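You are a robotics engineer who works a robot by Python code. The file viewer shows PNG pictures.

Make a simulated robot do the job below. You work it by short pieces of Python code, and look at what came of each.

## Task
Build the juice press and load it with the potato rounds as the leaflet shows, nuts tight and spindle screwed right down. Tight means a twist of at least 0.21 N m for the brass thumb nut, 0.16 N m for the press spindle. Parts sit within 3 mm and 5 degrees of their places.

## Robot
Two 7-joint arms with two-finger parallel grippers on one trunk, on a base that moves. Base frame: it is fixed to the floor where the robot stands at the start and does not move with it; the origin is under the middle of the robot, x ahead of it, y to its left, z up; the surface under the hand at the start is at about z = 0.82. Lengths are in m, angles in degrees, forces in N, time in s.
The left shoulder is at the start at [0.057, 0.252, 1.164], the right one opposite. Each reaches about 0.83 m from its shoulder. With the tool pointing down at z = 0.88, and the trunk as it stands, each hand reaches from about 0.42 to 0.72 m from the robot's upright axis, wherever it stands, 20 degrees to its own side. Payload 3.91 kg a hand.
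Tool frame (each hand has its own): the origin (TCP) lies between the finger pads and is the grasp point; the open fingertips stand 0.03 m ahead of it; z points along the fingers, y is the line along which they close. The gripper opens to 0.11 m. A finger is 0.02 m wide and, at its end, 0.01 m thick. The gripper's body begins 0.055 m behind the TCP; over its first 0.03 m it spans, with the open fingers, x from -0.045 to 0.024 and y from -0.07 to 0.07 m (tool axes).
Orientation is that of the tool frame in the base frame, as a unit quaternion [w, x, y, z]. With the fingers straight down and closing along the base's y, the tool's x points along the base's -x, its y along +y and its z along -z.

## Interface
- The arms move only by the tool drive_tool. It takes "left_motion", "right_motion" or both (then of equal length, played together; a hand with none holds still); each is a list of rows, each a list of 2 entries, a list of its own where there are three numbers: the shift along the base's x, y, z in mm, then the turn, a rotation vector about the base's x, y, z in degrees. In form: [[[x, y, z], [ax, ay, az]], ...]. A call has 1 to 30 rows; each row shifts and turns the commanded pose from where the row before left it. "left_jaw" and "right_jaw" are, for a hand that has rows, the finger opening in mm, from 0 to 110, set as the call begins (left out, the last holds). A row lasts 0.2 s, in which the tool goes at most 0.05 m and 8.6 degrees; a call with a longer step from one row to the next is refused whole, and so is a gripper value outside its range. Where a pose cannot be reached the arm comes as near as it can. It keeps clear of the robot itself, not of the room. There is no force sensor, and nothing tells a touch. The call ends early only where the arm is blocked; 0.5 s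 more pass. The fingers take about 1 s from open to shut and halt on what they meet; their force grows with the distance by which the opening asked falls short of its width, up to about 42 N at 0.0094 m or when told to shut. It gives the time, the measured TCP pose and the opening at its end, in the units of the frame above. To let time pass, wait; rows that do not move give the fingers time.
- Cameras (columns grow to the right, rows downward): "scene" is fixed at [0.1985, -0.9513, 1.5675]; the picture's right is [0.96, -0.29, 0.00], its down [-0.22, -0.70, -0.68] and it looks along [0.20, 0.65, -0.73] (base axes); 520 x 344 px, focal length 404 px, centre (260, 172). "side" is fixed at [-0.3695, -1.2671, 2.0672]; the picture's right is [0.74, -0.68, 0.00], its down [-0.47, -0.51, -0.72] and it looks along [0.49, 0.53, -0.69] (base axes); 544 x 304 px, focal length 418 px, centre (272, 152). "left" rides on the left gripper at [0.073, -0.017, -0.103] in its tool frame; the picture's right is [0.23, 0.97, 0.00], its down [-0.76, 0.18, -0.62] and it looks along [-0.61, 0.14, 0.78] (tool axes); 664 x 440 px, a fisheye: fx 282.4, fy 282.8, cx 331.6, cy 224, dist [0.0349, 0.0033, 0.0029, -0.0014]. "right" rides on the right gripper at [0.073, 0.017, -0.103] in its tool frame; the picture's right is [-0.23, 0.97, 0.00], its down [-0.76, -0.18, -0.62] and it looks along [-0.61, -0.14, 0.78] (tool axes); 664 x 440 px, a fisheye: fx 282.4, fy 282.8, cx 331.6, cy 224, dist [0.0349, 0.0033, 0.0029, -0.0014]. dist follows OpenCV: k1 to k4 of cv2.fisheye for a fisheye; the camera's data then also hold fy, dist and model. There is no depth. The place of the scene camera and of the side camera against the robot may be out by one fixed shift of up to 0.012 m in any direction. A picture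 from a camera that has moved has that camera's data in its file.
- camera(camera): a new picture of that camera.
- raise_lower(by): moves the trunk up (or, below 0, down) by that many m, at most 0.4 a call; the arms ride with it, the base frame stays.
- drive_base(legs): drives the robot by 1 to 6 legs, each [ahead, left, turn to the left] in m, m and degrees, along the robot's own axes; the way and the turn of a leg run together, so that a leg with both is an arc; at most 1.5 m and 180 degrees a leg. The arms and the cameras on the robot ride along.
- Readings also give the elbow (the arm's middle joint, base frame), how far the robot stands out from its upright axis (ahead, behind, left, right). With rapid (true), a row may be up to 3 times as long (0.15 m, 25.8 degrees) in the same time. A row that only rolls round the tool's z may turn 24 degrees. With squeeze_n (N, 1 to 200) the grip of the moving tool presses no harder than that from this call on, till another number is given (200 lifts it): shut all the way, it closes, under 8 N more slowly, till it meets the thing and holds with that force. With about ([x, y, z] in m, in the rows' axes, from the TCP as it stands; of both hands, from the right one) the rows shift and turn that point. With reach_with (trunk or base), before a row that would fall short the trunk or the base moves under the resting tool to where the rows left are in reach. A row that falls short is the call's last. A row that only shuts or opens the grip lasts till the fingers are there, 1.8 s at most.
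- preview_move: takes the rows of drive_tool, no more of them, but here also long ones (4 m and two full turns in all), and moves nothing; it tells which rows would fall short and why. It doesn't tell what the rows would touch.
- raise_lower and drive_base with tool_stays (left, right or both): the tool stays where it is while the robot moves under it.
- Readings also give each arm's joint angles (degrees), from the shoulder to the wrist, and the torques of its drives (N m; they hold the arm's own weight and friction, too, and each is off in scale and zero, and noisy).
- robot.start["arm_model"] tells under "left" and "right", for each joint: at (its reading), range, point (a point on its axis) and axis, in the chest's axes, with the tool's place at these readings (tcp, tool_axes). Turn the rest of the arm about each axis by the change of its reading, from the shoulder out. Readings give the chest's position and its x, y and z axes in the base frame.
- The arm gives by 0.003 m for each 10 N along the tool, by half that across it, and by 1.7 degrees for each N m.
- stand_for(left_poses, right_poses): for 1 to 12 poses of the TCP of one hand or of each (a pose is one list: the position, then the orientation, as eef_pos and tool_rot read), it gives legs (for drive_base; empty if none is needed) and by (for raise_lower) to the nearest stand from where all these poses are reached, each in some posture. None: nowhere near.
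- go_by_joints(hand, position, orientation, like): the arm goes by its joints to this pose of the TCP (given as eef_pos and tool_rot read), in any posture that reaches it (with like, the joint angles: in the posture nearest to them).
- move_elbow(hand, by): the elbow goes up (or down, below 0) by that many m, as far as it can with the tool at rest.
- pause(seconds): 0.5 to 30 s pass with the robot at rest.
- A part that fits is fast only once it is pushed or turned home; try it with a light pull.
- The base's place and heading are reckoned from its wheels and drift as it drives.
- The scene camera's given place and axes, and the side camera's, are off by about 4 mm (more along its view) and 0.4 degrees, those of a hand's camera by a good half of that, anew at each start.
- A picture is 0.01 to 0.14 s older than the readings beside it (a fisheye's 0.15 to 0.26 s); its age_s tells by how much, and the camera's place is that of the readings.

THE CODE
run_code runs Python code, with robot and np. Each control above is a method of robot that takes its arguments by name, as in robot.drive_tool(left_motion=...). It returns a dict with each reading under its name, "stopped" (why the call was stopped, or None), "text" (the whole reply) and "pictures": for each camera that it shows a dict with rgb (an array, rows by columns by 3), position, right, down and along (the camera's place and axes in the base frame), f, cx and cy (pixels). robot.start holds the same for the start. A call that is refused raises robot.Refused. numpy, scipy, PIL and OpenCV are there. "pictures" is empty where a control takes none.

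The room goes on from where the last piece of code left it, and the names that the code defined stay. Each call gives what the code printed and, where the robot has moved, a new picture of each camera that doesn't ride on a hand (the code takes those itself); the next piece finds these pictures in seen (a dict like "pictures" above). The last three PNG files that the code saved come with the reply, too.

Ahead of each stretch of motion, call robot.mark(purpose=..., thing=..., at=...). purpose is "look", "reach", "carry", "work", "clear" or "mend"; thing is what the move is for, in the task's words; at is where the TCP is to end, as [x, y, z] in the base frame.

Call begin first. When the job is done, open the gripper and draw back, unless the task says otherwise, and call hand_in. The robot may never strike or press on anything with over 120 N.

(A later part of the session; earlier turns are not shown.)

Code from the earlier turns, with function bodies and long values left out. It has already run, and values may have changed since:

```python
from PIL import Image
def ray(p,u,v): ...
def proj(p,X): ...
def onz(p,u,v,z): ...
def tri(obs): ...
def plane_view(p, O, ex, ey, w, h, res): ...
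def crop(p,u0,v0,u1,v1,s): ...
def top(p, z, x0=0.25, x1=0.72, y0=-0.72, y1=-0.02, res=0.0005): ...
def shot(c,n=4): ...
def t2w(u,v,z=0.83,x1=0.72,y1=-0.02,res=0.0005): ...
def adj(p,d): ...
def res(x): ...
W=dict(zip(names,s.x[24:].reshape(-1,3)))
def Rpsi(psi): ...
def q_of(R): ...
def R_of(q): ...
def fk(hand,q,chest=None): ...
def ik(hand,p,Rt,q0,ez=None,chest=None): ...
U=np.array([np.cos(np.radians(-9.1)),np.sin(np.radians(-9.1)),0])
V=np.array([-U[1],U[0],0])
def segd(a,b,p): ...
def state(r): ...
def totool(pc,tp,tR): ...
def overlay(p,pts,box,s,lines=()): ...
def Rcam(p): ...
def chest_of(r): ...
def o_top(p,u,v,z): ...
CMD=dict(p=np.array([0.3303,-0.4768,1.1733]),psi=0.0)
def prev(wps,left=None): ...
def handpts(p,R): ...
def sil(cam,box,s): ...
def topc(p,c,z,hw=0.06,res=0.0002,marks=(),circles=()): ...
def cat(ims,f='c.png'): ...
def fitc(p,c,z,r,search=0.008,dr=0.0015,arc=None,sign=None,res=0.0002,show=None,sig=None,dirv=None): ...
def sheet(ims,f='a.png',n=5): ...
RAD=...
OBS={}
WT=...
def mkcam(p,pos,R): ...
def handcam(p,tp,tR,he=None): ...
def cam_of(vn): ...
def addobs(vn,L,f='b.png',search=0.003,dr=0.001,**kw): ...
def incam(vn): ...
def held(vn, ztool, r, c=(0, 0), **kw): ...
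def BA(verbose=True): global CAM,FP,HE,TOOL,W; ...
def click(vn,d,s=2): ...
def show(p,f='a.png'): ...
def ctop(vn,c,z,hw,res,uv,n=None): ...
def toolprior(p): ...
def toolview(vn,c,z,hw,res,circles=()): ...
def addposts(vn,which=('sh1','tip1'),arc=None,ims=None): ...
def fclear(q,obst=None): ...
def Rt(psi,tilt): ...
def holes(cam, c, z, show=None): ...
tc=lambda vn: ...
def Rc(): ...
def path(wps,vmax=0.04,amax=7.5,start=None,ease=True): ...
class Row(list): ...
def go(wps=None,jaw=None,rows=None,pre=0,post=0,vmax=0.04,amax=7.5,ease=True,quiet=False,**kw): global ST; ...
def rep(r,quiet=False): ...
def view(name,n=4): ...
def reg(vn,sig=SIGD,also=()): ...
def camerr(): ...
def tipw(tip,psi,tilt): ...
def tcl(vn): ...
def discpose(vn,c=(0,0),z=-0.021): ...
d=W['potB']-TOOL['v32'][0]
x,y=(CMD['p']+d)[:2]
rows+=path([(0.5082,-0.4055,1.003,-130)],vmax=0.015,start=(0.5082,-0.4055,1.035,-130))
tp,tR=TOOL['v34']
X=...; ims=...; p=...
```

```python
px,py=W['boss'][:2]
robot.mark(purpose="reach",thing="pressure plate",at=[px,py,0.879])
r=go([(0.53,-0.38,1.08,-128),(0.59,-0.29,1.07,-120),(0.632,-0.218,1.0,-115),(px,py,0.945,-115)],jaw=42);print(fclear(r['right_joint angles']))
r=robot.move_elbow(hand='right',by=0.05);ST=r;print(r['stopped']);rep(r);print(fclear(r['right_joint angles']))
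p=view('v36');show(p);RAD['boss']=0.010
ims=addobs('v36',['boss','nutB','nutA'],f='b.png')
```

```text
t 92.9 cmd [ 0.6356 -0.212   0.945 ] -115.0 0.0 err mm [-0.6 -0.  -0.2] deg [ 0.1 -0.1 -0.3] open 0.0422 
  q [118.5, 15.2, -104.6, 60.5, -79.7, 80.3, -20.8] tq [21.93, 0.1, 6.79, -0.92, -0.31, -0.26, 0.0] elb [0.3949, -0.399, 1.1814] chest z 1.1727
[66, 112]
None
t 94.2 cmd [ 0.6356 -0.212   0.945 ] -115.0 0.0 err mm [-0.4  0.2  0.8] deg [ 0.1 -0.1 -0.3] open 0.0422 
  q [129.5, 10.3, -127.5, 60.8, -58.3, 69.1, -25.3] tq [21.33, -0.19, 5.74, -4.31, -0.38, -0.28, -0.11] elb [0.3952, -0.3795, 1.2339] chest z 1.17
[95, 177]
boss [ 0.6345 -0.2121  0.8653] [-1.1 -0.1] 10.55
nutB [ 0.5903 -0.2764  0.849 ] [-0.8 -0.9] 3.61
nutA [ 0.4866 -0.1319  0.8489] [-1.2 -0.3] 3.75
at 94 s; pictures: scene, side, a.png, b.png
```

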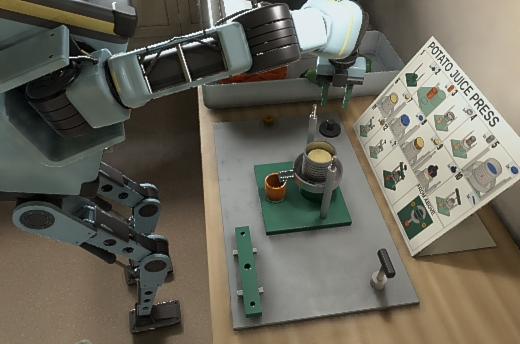

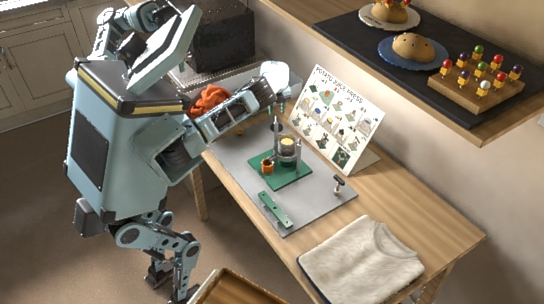

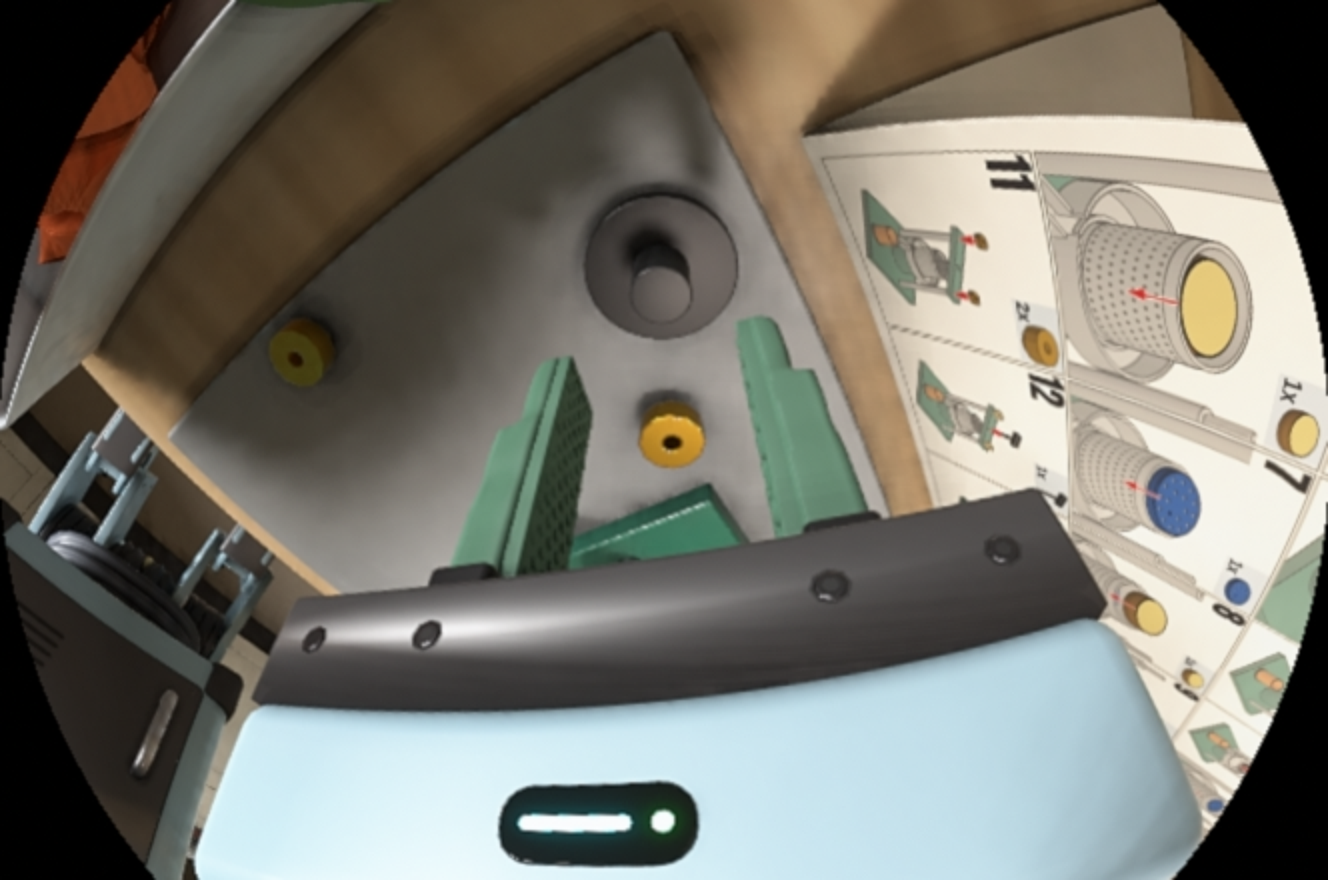

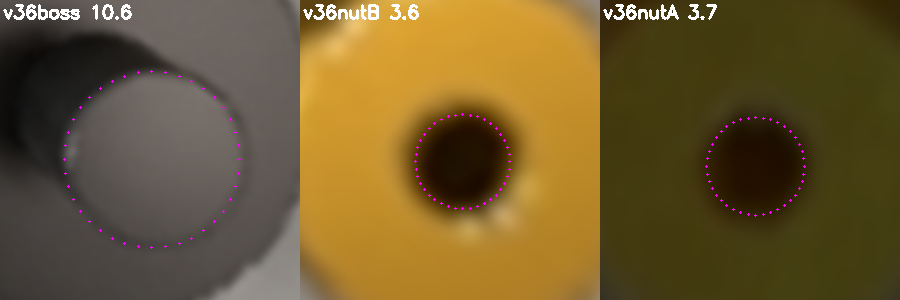

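```python
click('v36',dict(matFL=(667,31),matNL=(168,438),bFL=(707,499)))
reg('v36');d=W['boss']-TOOL['v36'][0];print(d,W['boss'])
cat([topc(CAM['v36'],W['nutB'],W['nutB'][2],0.025,res=0.0001,circles=[(*W['nutB'][:2],0.015)]),topc(CAM['v19'],W['nutB'],W['nutB'][2],0.025,res=0.0001),topc(cam_of('v20'),W['nutA'],W['nutA'][2],0.025,res=0.0001)],'c.png')
x,y=(CMD['p']+d)[:2]
r=go([(x,y,0.879,-115)],vmax=0.025);print(fclear(r['right_joint angles']))
go(rows=[[[0,0,0],[0,0,0]]],jaw=14,post=1)
p=view('v37');print(camerr());show(p)
ims=[]
c,rr,im=held('v37',0.879-0.8654,0.0106,search=0.002,dr=0.001);print(c,rr);ims.append(im)
c,rr,im=held('v37',0.879-0.8385,0.029,search=0.002,dr=0.001,arc=[(120,240),(-30,30)]);print(c,rr);ims.append(im)
sheet(ims,'b.png',2)
```

```text
HE [ 1.91  1.27  0.17 -0.06 -0.02 -0.07] +- [0.29 0.18 1.22 0.04 0.06 0.06] finger [ 9.6 28.7  0.7] [0.1 1.3 0.2] base [ 0.31 -0.02  0.01] cost 114.1 240
v36 [ 0.44  0.42 -0.25  0.01 -0.06  0.04] rms 0.72 [('matFL', [-1.2, -0.4]), ('matNL', [-0.2, -0.9]), ('bFL', [1.9, 0.2])]
v36 tool-cmd [-0.3  0.1  0.1] [-0.17 -0.06 -0.3 ]
[-0.      0.     -0.0798] [ 0.6353 -0.2118  0.8653]
t 95.4 cmd [ 0.6356 -0.2119  0.879 ] -115.0 0.0 err mm [ 0.2 -1.   0.3] deg [ 0.1 -0.1 -0.3] open 0.0422 
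  q [120.7, 9.8, -125.8, 57.7, -64.1, 65.3, -24.6] tq [21.88, 0.06, 4.9, -2.97, -0.33, -0.37, -0.05] elb [0.3979, -0.375, 1.1834] chest z 1.1717
[37, 131]
t 96.4 cmd [ 0.6356 -0.2119  0.879 ] -115.0 0.0 err mm [ 0.3 -1.2  0.5] deg [-0.1 -0.1 -0.3] open 0.0207 
  q [120.7, 9.8, -125.8, 57.7, -64.1, 65.3, -24.7] tq [21.27, -0.3, 5.46, -3.45, -0.24, -0.27, -0.08] elb [0.3979, -0.375, 1.1834] chest z 1.1717
(array([-1. , -1.2,  0.9]), array([-0.14, -0.09, -0.14]))
[ 0.0001 -0.0004] 0.010349414017819743
[-0.0009 -0.0007] 0.02994749192295814
at 96 s; pictures: scene, side, c.png, a.png, b.png
```

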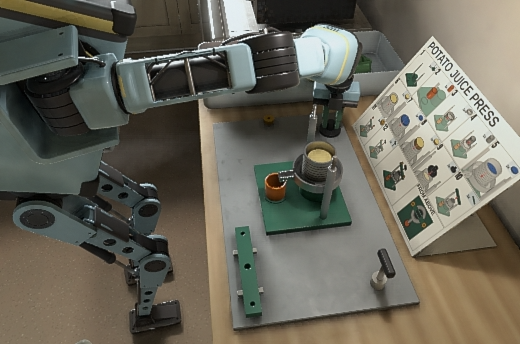

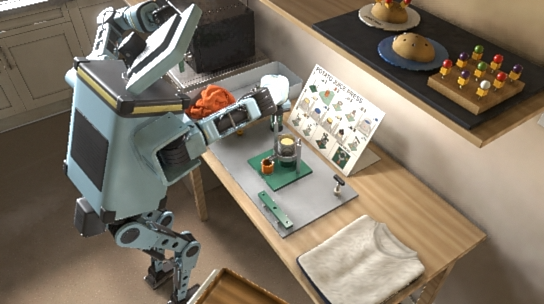

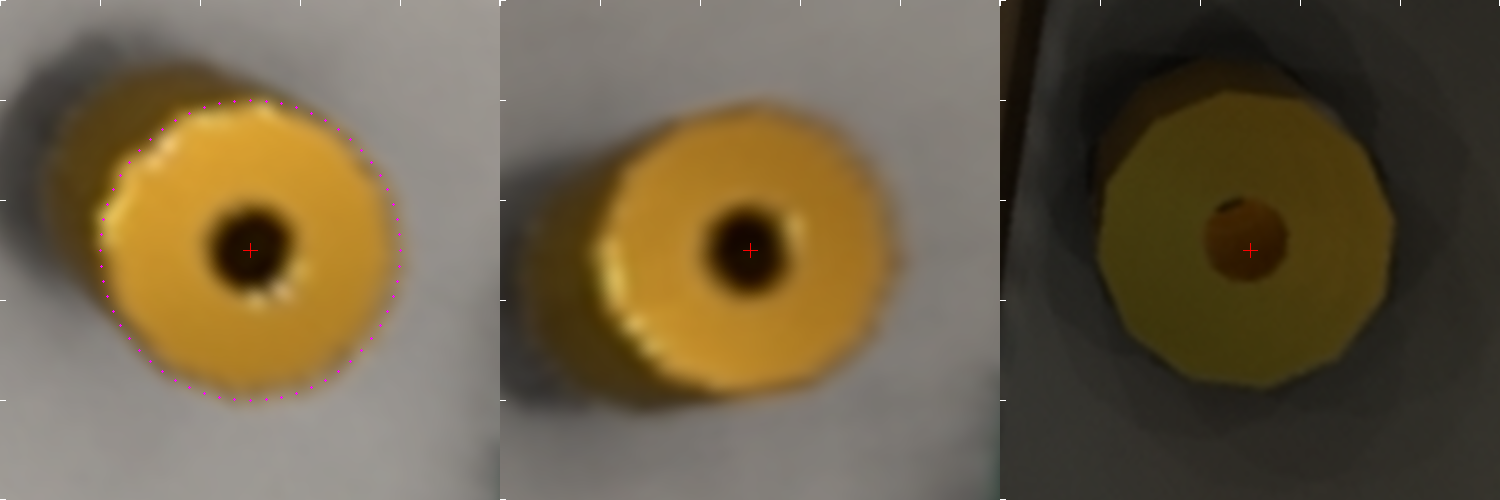

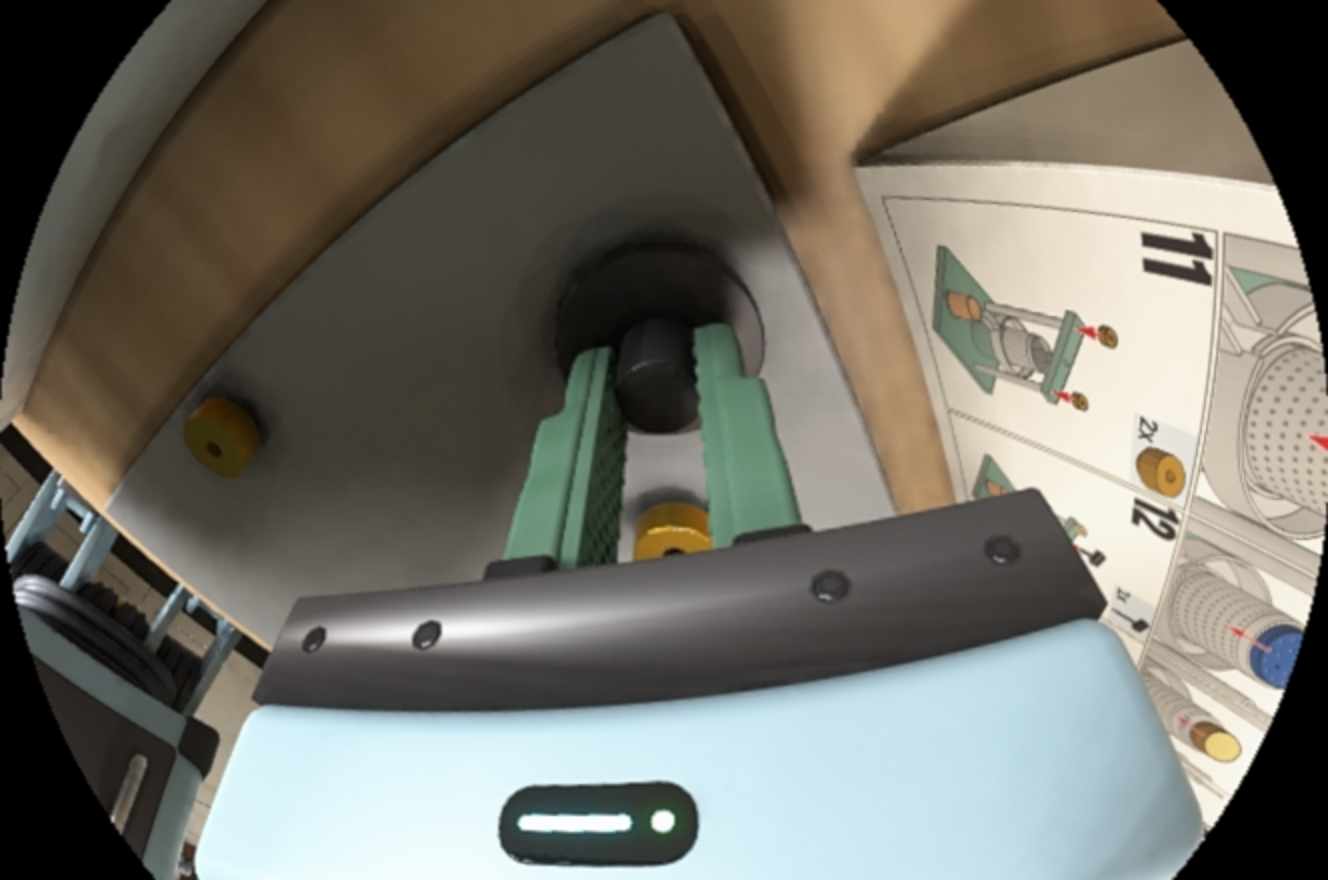

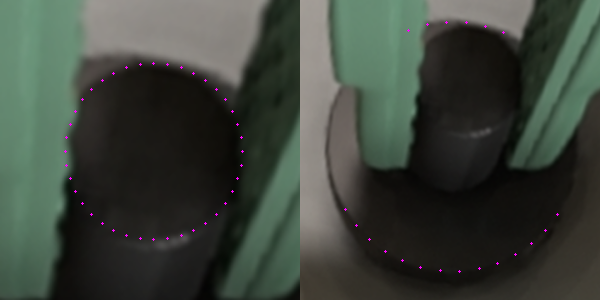

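```python
robot.mark(purpose="carry",thing="pressure plate",at=[0.5083,-0.406,1.006])
r=go([(0.6356,-0.2119,0.94,-115),(0.60,-0.265,1.07,-110),(0.55,-0.345,1.105,-103),(0.510,-0.403,1.085,-99.1),(0.5084,-0.4058,1.045,-99.1)],post=2)
p=view('v38');show(p)
ims=addobs('v38',['h1','h2'],f=None)+addposts('v38')
sheet(ims,'b.png',4)
```

```text
t 99.5 cmd [ 0.5084 -0.4058  1.045 ] -99.1 0.0 err mm [-0.5 -0.1  1.6] deg [ 0.1 -0.2 -0.2] open 0.0207 
  q [144.8, 53.3, -118.8, 101.8, -73.2, 83.1, -37.8] tq [15.21, -3.87, 7.46, -1.96, -0.35, -0.25, -0.12] elb [0.2666, -0.5926, 1.2631] chest z 1.1713
h1 [ 0.3155 -0.4774  0.856 ] [0.4 0.8] 3.91
h2 [ 0.3028 -0.5543  0.8562] [0.1 0.9] 5.61
sh1 [ 0.5217 -0.3291  1.0036] [0.2 0.3] 7.87
tip1 [ 0.5217 -0.3293  1.0355] [0.4 0.3] 3.04
at 100 s; pictures: scene, side, a.png, b.png
```

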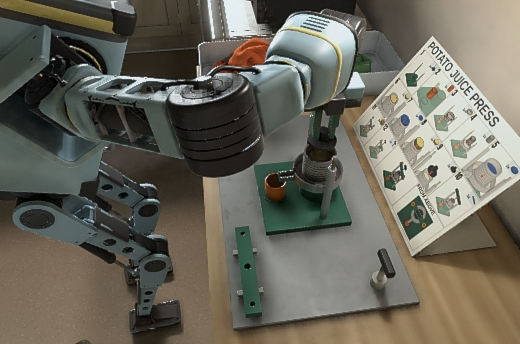

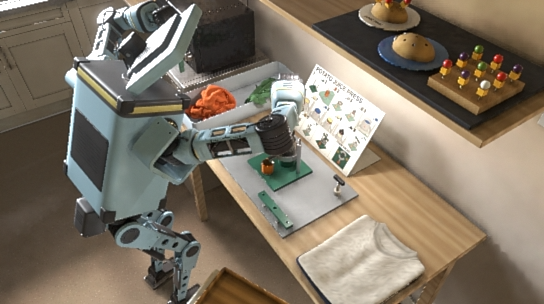

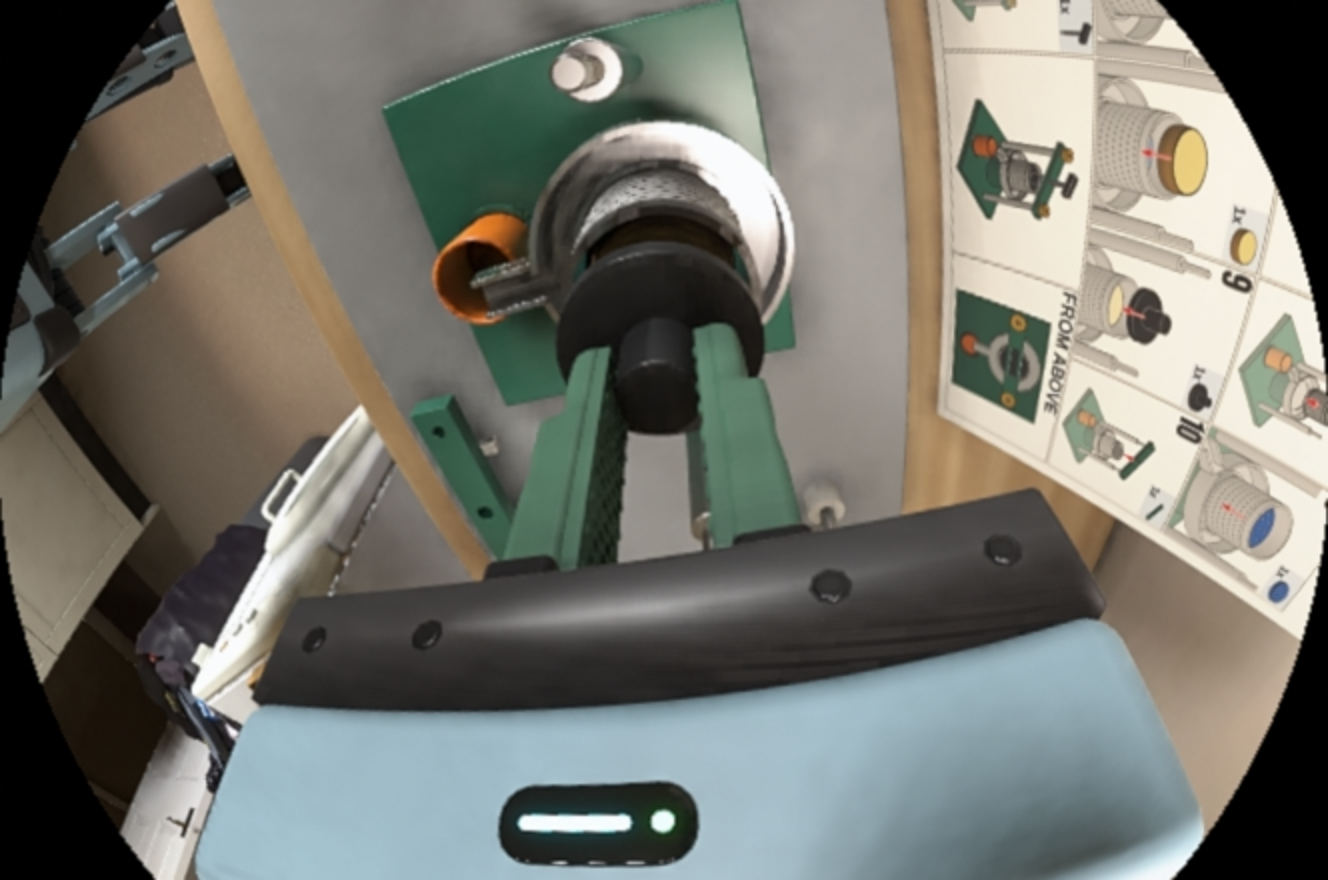

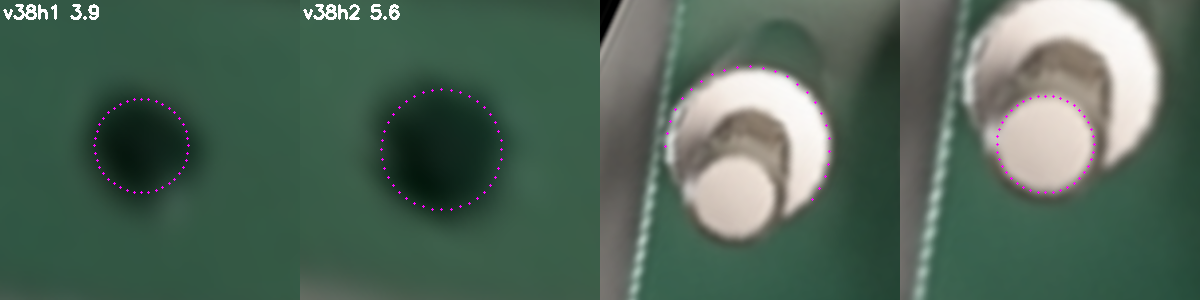

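```python
click('v38',dict(bNL=(383,108),bNR=(507,405),bFR=(796,347)))
reg('v38');tp,tR=TOOL['v38'];print(tp,W['mouth'])
gam=lambda im:(255*(im/255.)**0.55).astype(np.uint8)
cat([gam(topc(CAM['v38'],W['mouth'],0.973,0.045,res=0.00015,circles=[(*W['mouth'][:2],0.0307)])),gam(topc(CAM['v38'],tp,tp[2]-0.0405,0.045,res=0.00015,circles=[(*tp[:2],0.029)]))],'c.png')
ims=[];c=CAM['v38'];d=c['position']-W['mouth'];a0=np.degrees(np.arctan2(d[1],d[0]))
print(fitc(c,W['mouth'],0.973,0.0307,search=0.002,dr=0.0001,arc=[(a0-55,a0+55)],show=ims))
sheet(ims,'b.png',1)
```

```text
HE [ 1.91  1.27  0.14 -0.06 -0.03 -0.07] +- [0.29 0.18 1.22 0.04 0.06 0.06] finger [ 9.6 28.6  0.6] [0.1 1.3 0.2] base [0.31 0.05 0.01] cost 116.1 247
v38 [-0.19 -0.28  0.02 -0.01  0.05  0.08] rms 0.25 []
v38 tool-cmd [-0.5 -0.1  0.6] [-0.03 -0.03 -0.2 ]
[ 0.5079 -0.4059  1.0456] [ 0.5079 -0.4061  0.973 ]
(array([ 0.5083, -0.4062,  0.973 ]), np.float64(0.030600000000000002))
at 100 s; pictures: c.png, b.png
```

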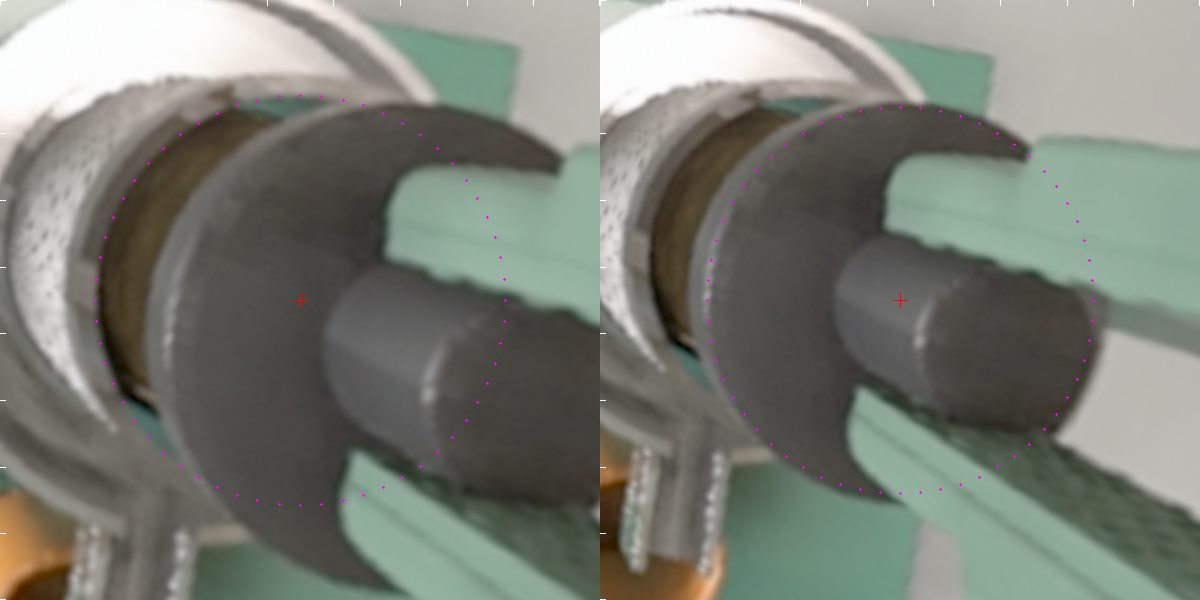

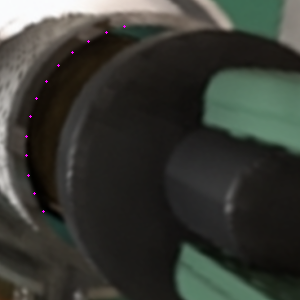

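```python
r=go([(0.5088,-0.406,1.028,-99.1),(0.5088,-0.406,1.0055,-99.1)],vmax=0.01,post=2);print(camerr())
p=view('v39');show(p)
cat([gam(topc(cam_of('v39'),W['mouth'],0.973,0.045,res=0.00012,circles=[(*W['mouth'][:2],0.0307)]))],'c.png')
```

```text
t 101.2 cmd [ 0.5088 -0.406   1.0055] -99.1 0.0 err mm [-0.8 -0.2 -0.7] deg [ 0.1 -0.2 -0.2] open 0.0207 
  q [140.5, 53.7, -119.8, 102.9, -76.7, 78.9, -36.9] tq [15.38, -3.92, 7.54, -1.66, -0.32, -0.29, -0.08] elb [0.2653, -0.5974, 1.2471] chest z 1.1713
(array([-0.7,  0.2, -0.2]), array([-0.01, -0.12, -0.2 ]))
at 101 s; pictures: scene, side, a.png, c.png
```

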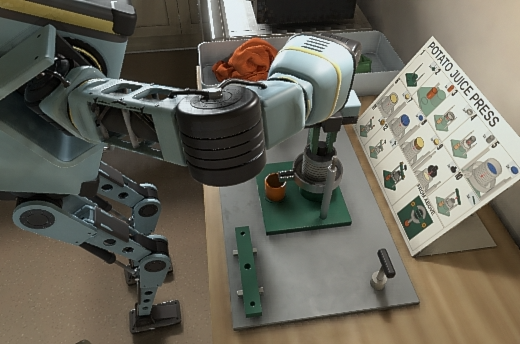

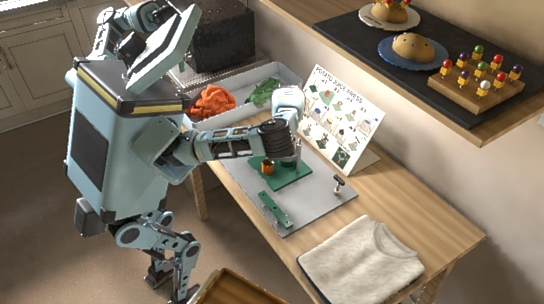

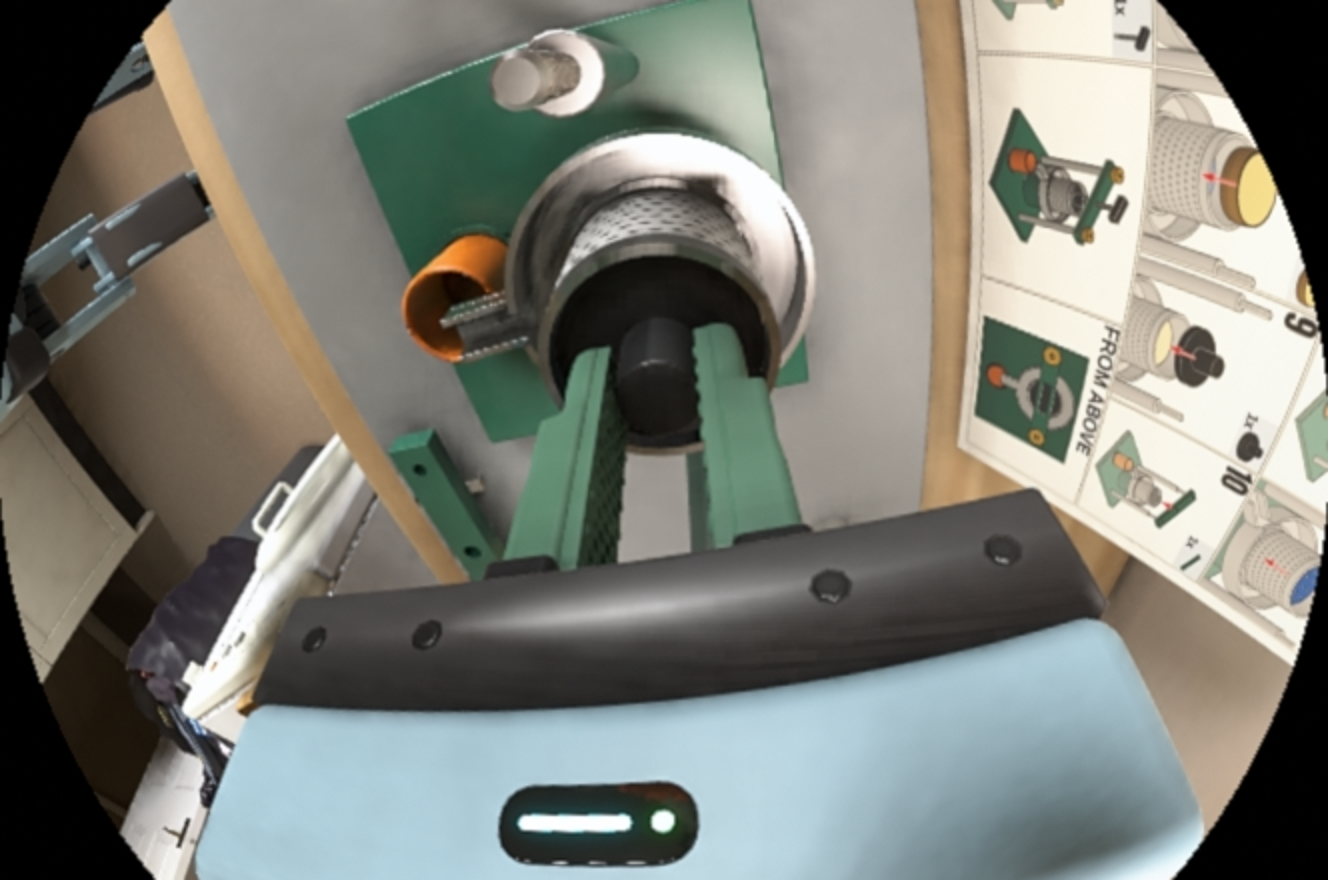

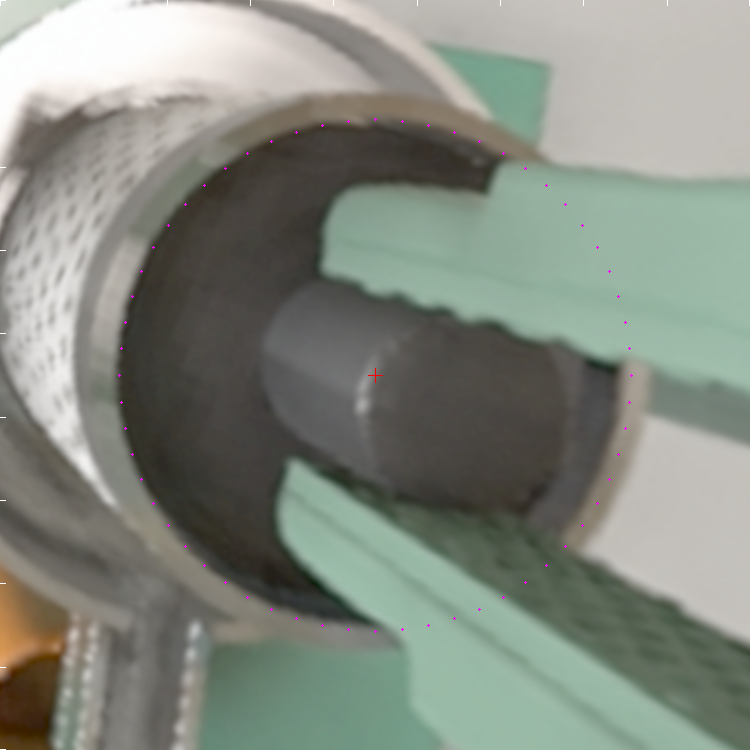

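```python
r=go([(0.5088,-0.406,1.0033,-99.1)],vmax=0.01,post=1);print(camerr())
```

```text
t 101.9 cmd [ 0.5088 -0.406   1.0033] -99.1 0.0 err mm [-1.2 -0.3  0.4] deg [ 0.1 -0.2 -0.2] open 0.0207 
  q [140.3, 53.7, -119.8, 102.9, -76.9, 78.7, -36.8] tq [15.26, -4.07, 7.68, -1.79, -0.32, -0.3, -0.04] elb [0.2669, -0.5943, 1.2457] chest z 1.1713
(array([-0.6, -0.3,  0.4]), array([ 0.01, -0.13, -0.25]))
at 102 s; pictures: scene, side
```

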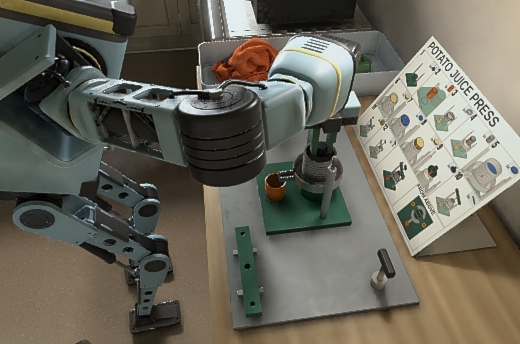

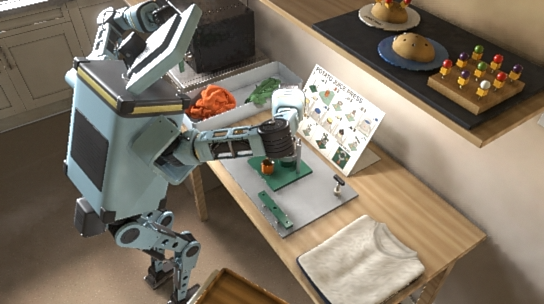

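```python
robot.mark(purpose="clear",thing="pressure plate",at=[0.5088,-0.406,1.08])
go([(0.5088,-0.406,1.075,-99.1)],jaw=46,pre=2,post=2,vmax=0.03)
p=view('v40');show(p)
ims=addobs('v40',['h1','h2'],f=None)+addposts('v40',('sh1','tip1','sh2'))
W['knob']=np.array([0.5082,-0.4062,0.989])
sheet(ims,'b.png',5)
```

```text
t 103.9 cmd [ 0.5088 -0.406   1.075 ] -99.1 0.0 err mm [-1.2 -0.9  1.4] deg [ 0.1 -0.2 -0.2] open 0.0461 
  q [147.9, 52.9, -117.4, 100.4, -70.8, 86.8, -38.6] tq [15.63, -5.23, 7.75, -2.34, -0.2, -0.18, -0.07] elb [0.2607, -0.5918, 1.2738] chest z 1.1687
h1 [ 0.3146 -0.4782  0.8561] [-0.5 -0. ] 3.7
h2 [ 0.3086 -0.5586  0.8562] [ 5.9 -3.4] 7.0
sh1 [ 0.521  -0.3295  1.0036] [-0.5 -0.2] 7.96
tip1 [ 0.521  -0.3297  1.0355] [-0.3 -0.1] 3.05
sh2 [ 0.4965 -0.4819  1.0041] [-0.2  1.1] 7.79
at 104 s; pictures: scene, side, a.png, b.png
```

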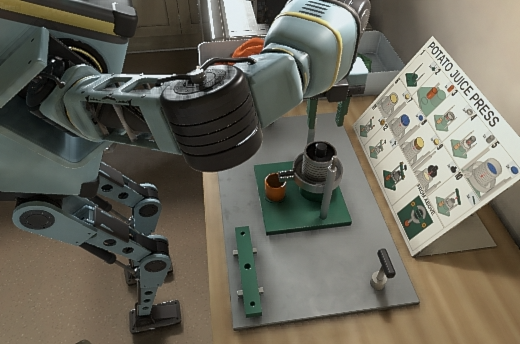

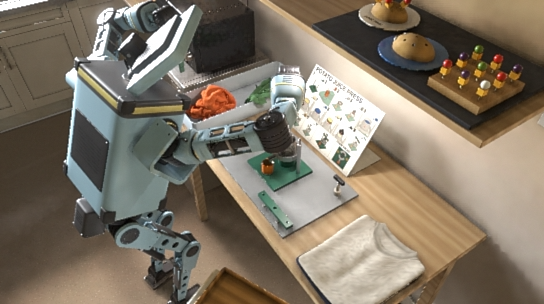

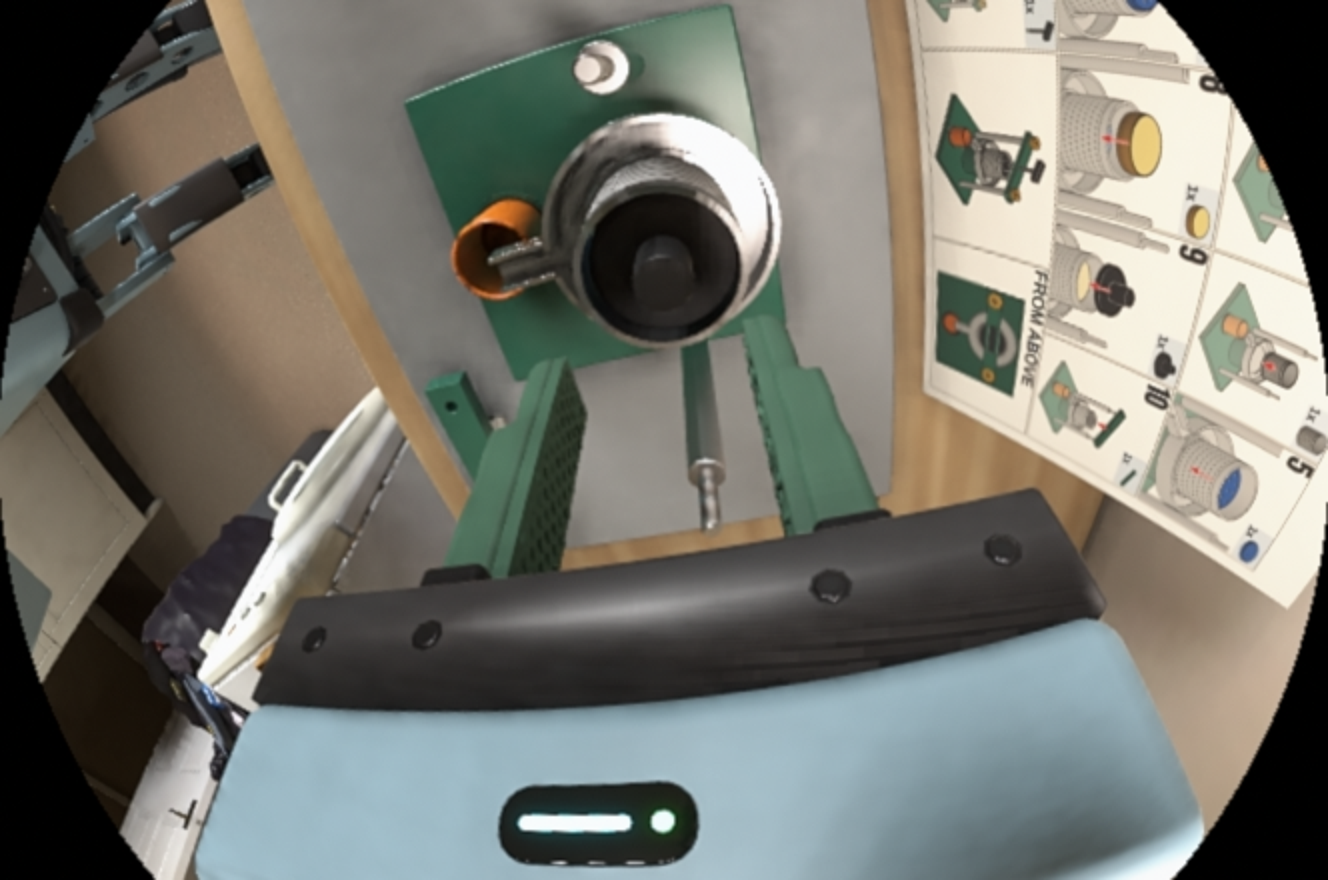

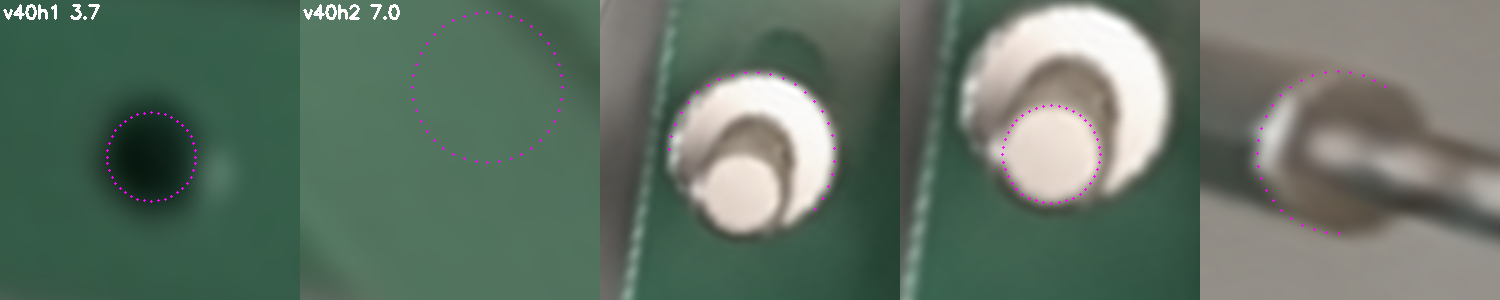

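```python
del OBS['v40','h2'];WT['v40','sh2']=1.0
ims=addposts('v40',('tip2',))
click('v40',dict(bNL=(404,103),bNR=(517,380),bFL=(731,3)))
reg('v40')
print(fitc(CAM['v40'],W['knob'],0.989,0.0105,search=0.002,dr=0.001,show=ims))
for n in['sh1','sh2','tip1','tip2','h1','h2','h3','ped','mouth']:print(n,W[n])
ang=lambda a,b:(np.degrees(np.arctan2(a[0]-b[0],a[1]-b[1])),np.linalg.norm((a-b)[:2]))
print(ang(W['tip1'],W['tip2']),ang(W['sh1'],W['sh2']),ang(W['h1'],W['h3']),ang(W['bNL'],W['bNR']),ang(W['bFL'],W['bFR']))
sheet(ims,'b.png',2)
# side face of the beam, seen in v32 (vertical plane through its far side)
O=W['h2']+U*0.0145+V*0.11+[0,0,0.01]
Image.fromarray(gam(plane_view(CAM['v32'],O,-V,np.array([0,0,-1.]),0.22,0.05,0.00015))).save('c.png')
Image.fromarray(topc(CAM['v14'],W['h2'],0.856,0.11,res=0.0002)).save('a.png')
```

```text
tip2 [ 0.4978 -0.4797  1.0352] [1.7 3.3] 2.6
HE [ 1.92  1.17 -0.01 -0.08 -0.04 -0.07] +- [0.29 0.18 1.21 0.04 0.06 0.06] finger [ 9.6 28.4  0.6] [0.1 1.3 0.2] base [ 0.25 -0.04  0.01] cost 125.0 255
v40 [ 0.03 -0.01  0.24 -0.02 -0.02 -0.04] rms 0.73 [('tip2', [-0.7, 2.4]), ('bFL', [-0.9, 0.5])]
v40 tool-cmd [-1.2 -0.3  0.9] [-0.08 -0.06 -0.24]
(array([ 0.5091, -0.4052,  0.989 ]), np.float64(0.01103628420449019))
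sh1 [ 0.5214 -0.3293  1.0037]
sh2 [ 0.4964 -0.4829  1.0034]
tip1 [ 0.5212 -0.3296  1.0356]
tip2 [ 0.4963 -0.4828  1.0349]
h1 [ 0.3151 -0.4782  0.8562]
h2 [ 0.3027 -0.5551  0.8563]
h3 [ 0.2902 -0.6318  0.8564]
ped [ 0.5085 -0.4056  0.9009]
mouth [ 0.5078 -0.4062  0.973 ]
(np.float64(9.237668103960628), np.float64(0.15514810982305496)) (np.float64(9.21618957082094), np.float64(0.15556975641984871)) (np.float64(9.213790272742658), np.float64(0.1556588114266898)) (np.float64(9.046276052418106), np.float64(0.19704374899970625)) (np.float64(9.07109896111777), np.float64(0.19804476379591893))
at 104 s; pictures: b.png, c.png, a.png
```

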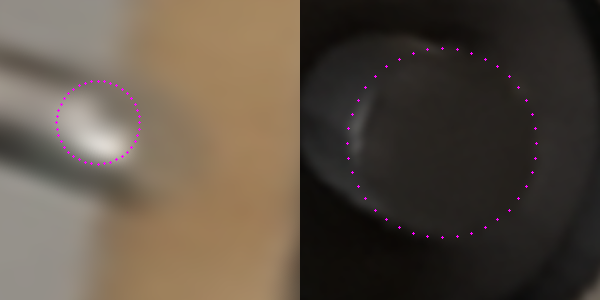

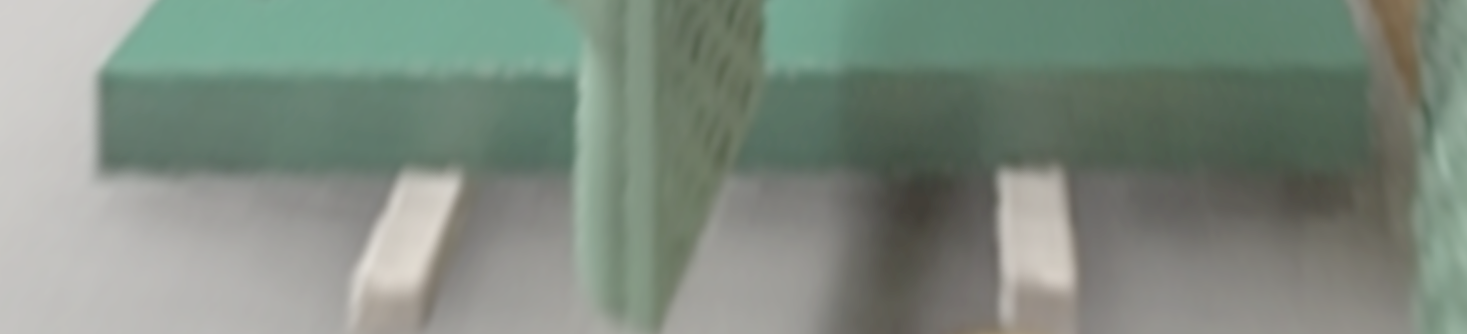

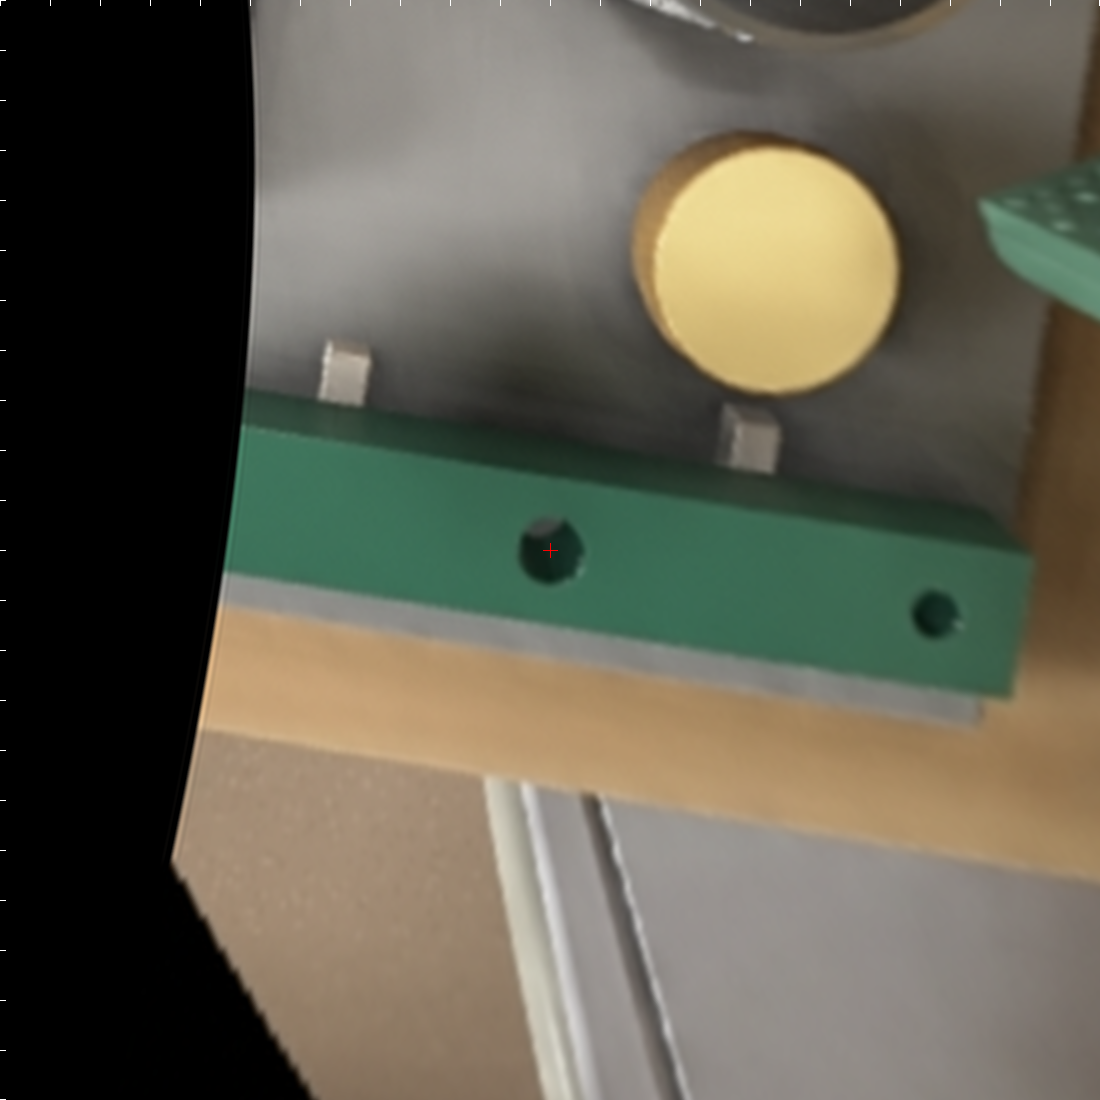

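```python
del OBS['v40','tip2']
hx,hy=W['h2'][:2]
robot.mark(purpose="reach",thing="cross beam",at=[hx,hy,0.8725])
r=go([(0.47,-0.43,1.08,-99.1),(0.37,-0.505,1.04,-99.1),(0.308,-0.551,0.97,-99.1),(hx,hy,0.915,-99.1)],jaw=50,post=2)
p=view('v41');show(p)
ims=addobs('v41',['h1','h2','h3'],f='b.png')
```

```text
t 106.4 cmd [ 0.3027 -0.5551  0.915 ] -99.1 0.0 err mm [-0.8 -0.2 -0.1] deg [ 0.1 -0.2 -0.2] open 0.0495 
  q [139.2, 105.5, -123.3, 130.5, -100.7, 87.6, -53.7] tq [3.61, -5.52, 7.04, 1.38, -0.35, -0.25, -0.11] elb [0.0168, -0.6705, 1.1223] chest z 1.1734
h1 [ 0.3153 -0.4781  0.8562] [0.2 0. ] 4.87
h2 [ 0.3029 -0.555   0.8563] [0.2 0.1] 6.48
h3 [ 0.2903 -0.6317  0.8564] [0.2 0.1] 4.41
at 106 s; pictures: scene, side, a.png, b.png
```

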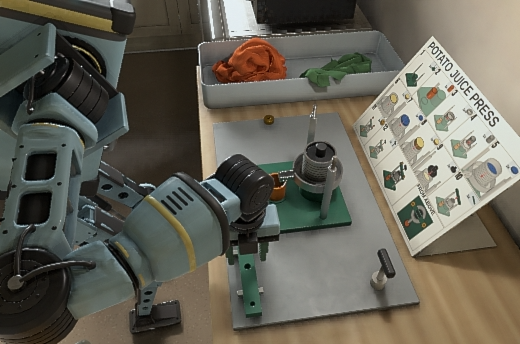

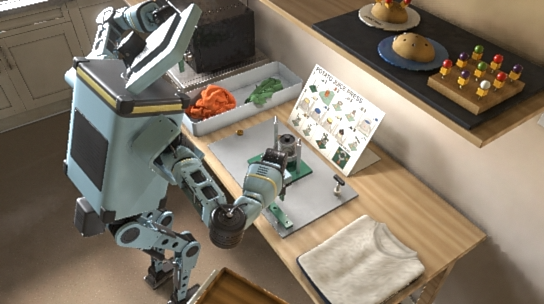

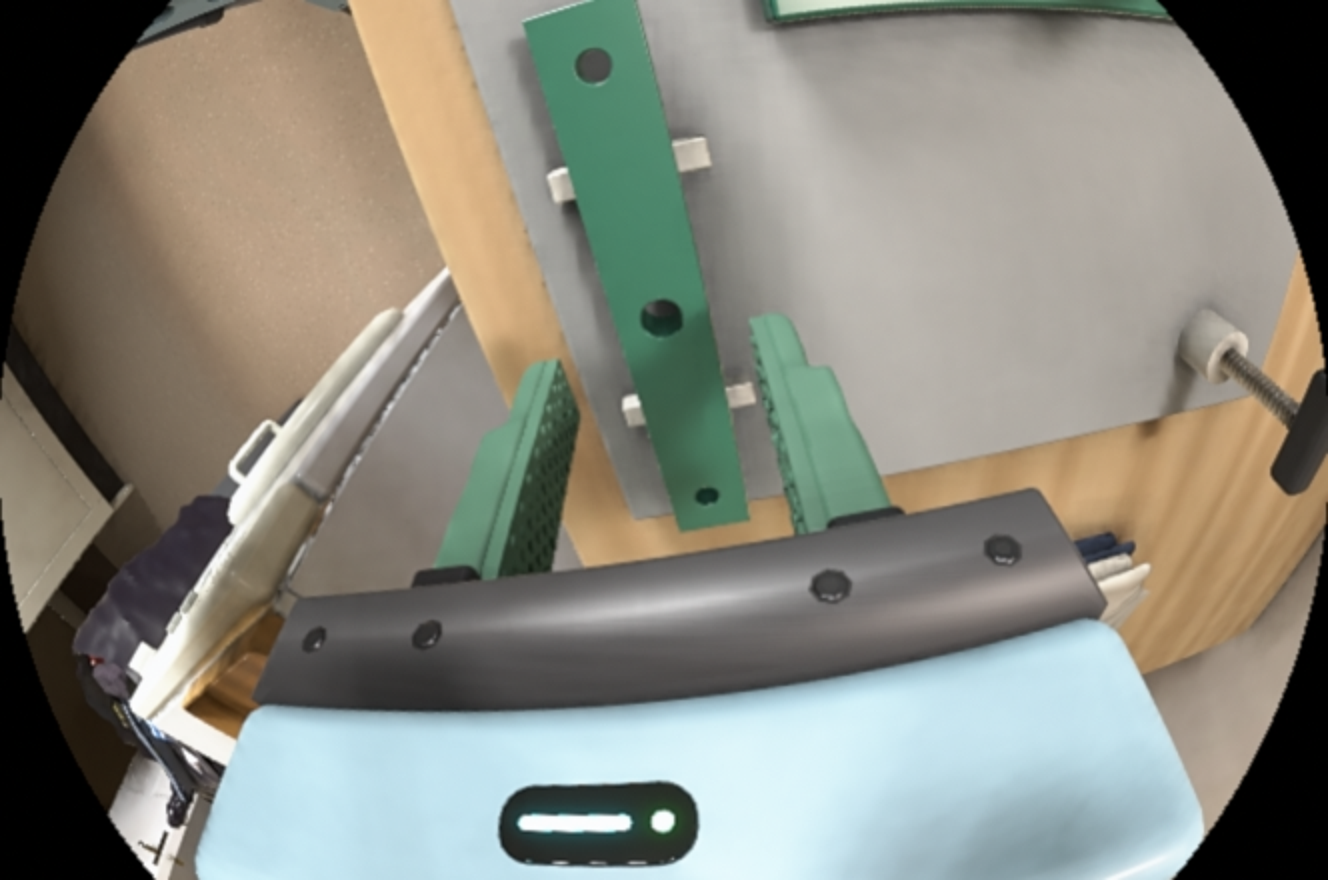

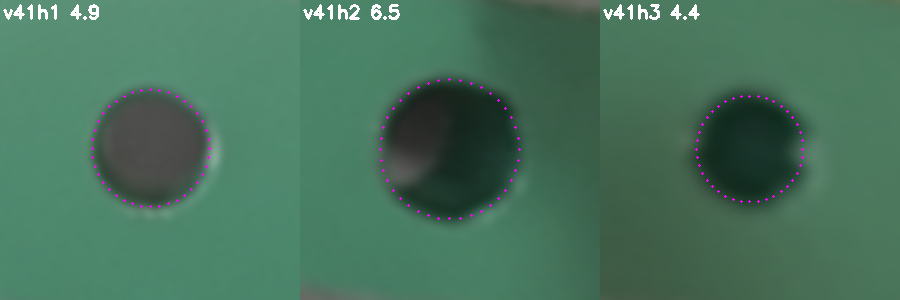

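```python
RAD['h1']=RAD['h3']=0.0047;RAD['h2']=0.0065
reg('v41');d=W['h2']-TOOL['v41'][0];print(d)
x,y=(CMD['p']+d)[:2]
r=go([(x,y,0.8725,-99.0)],vmax=0.025)
go(rows=[[[0,0,0],[0,0,0]]],jaw=0,post=1)
p=view('v42');print(camerr());show(p)
ims=[];zt=0.8725-0.8563
for c0,r0 in [((0.078,0),0.0049),((0,0),0.0066)]:
    c,rr,im=held('v42',zt,r0,c=c0,search=0.002,dr=0.0005,res=0.0001);print(c,rr);ims.append(im)
sheet(ims,'b.png',2)
```

```text
HE [ 1.91  1.24  0.12 -0.06 -0.03 -0.08] +- [0.28 0.17 1.21 0.04 0.06 0.05] finger [ 9.6 28.6  0.6] [0.1 1.3 0.2] base [0.29 0.01 0.01] cost 119.1 257
v41 [-0.18 -0.05  0.1   0.    0.    0.01] rms 0.03 []
v41 tool-cmd [-0.8 -0.7 -0.2] [-0.09 -0.06 -0.19]
[ 0.0008  0.0007 -0.0585]
t 107.5 cmd [ 0.3035 -0.5544  0.8725] -99.0 0.0 err mm [-1.7 -1.2  0.2] deg [ 0.1 -0.2 -0.3] open 0.0495 
  q [128.3, 102.5, -121.9, 128.6, -104.0, 77.6, -52.3] tq [4.16, -3.46, 6.54, 1.23, -0.34, -0.33, -0.12] elb [0.0277, -0.6704, 1.1346] chest z 1.1708
t 108.2 cmd [ 0.3035 -0.5544  0.8725] -99.0 0.0 err mm [-1.9 -1.2  0.1] deg [ 0.1 -0.2 -0.3] open 0.0298 
  q [128.3, 102.5, -122.0, 128.6, -104.0, 77.6, -52.3] tq [4.62, -3.5, 6.62, 1.42, -0.2, -0.21, -0.11] elb [0.0277, -0.6704, 1.1346] chest z 1.1708
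(array([-0.5, -2.7, -0.7]), array([-0.02, -0.01, -0.27]))
[ 0.0785 -0.0001] 0.004917658866936792
[0.0004 0.0001] 0.006498484400099656
at 108 s; pictures: scene, side, a.png, b.png
```

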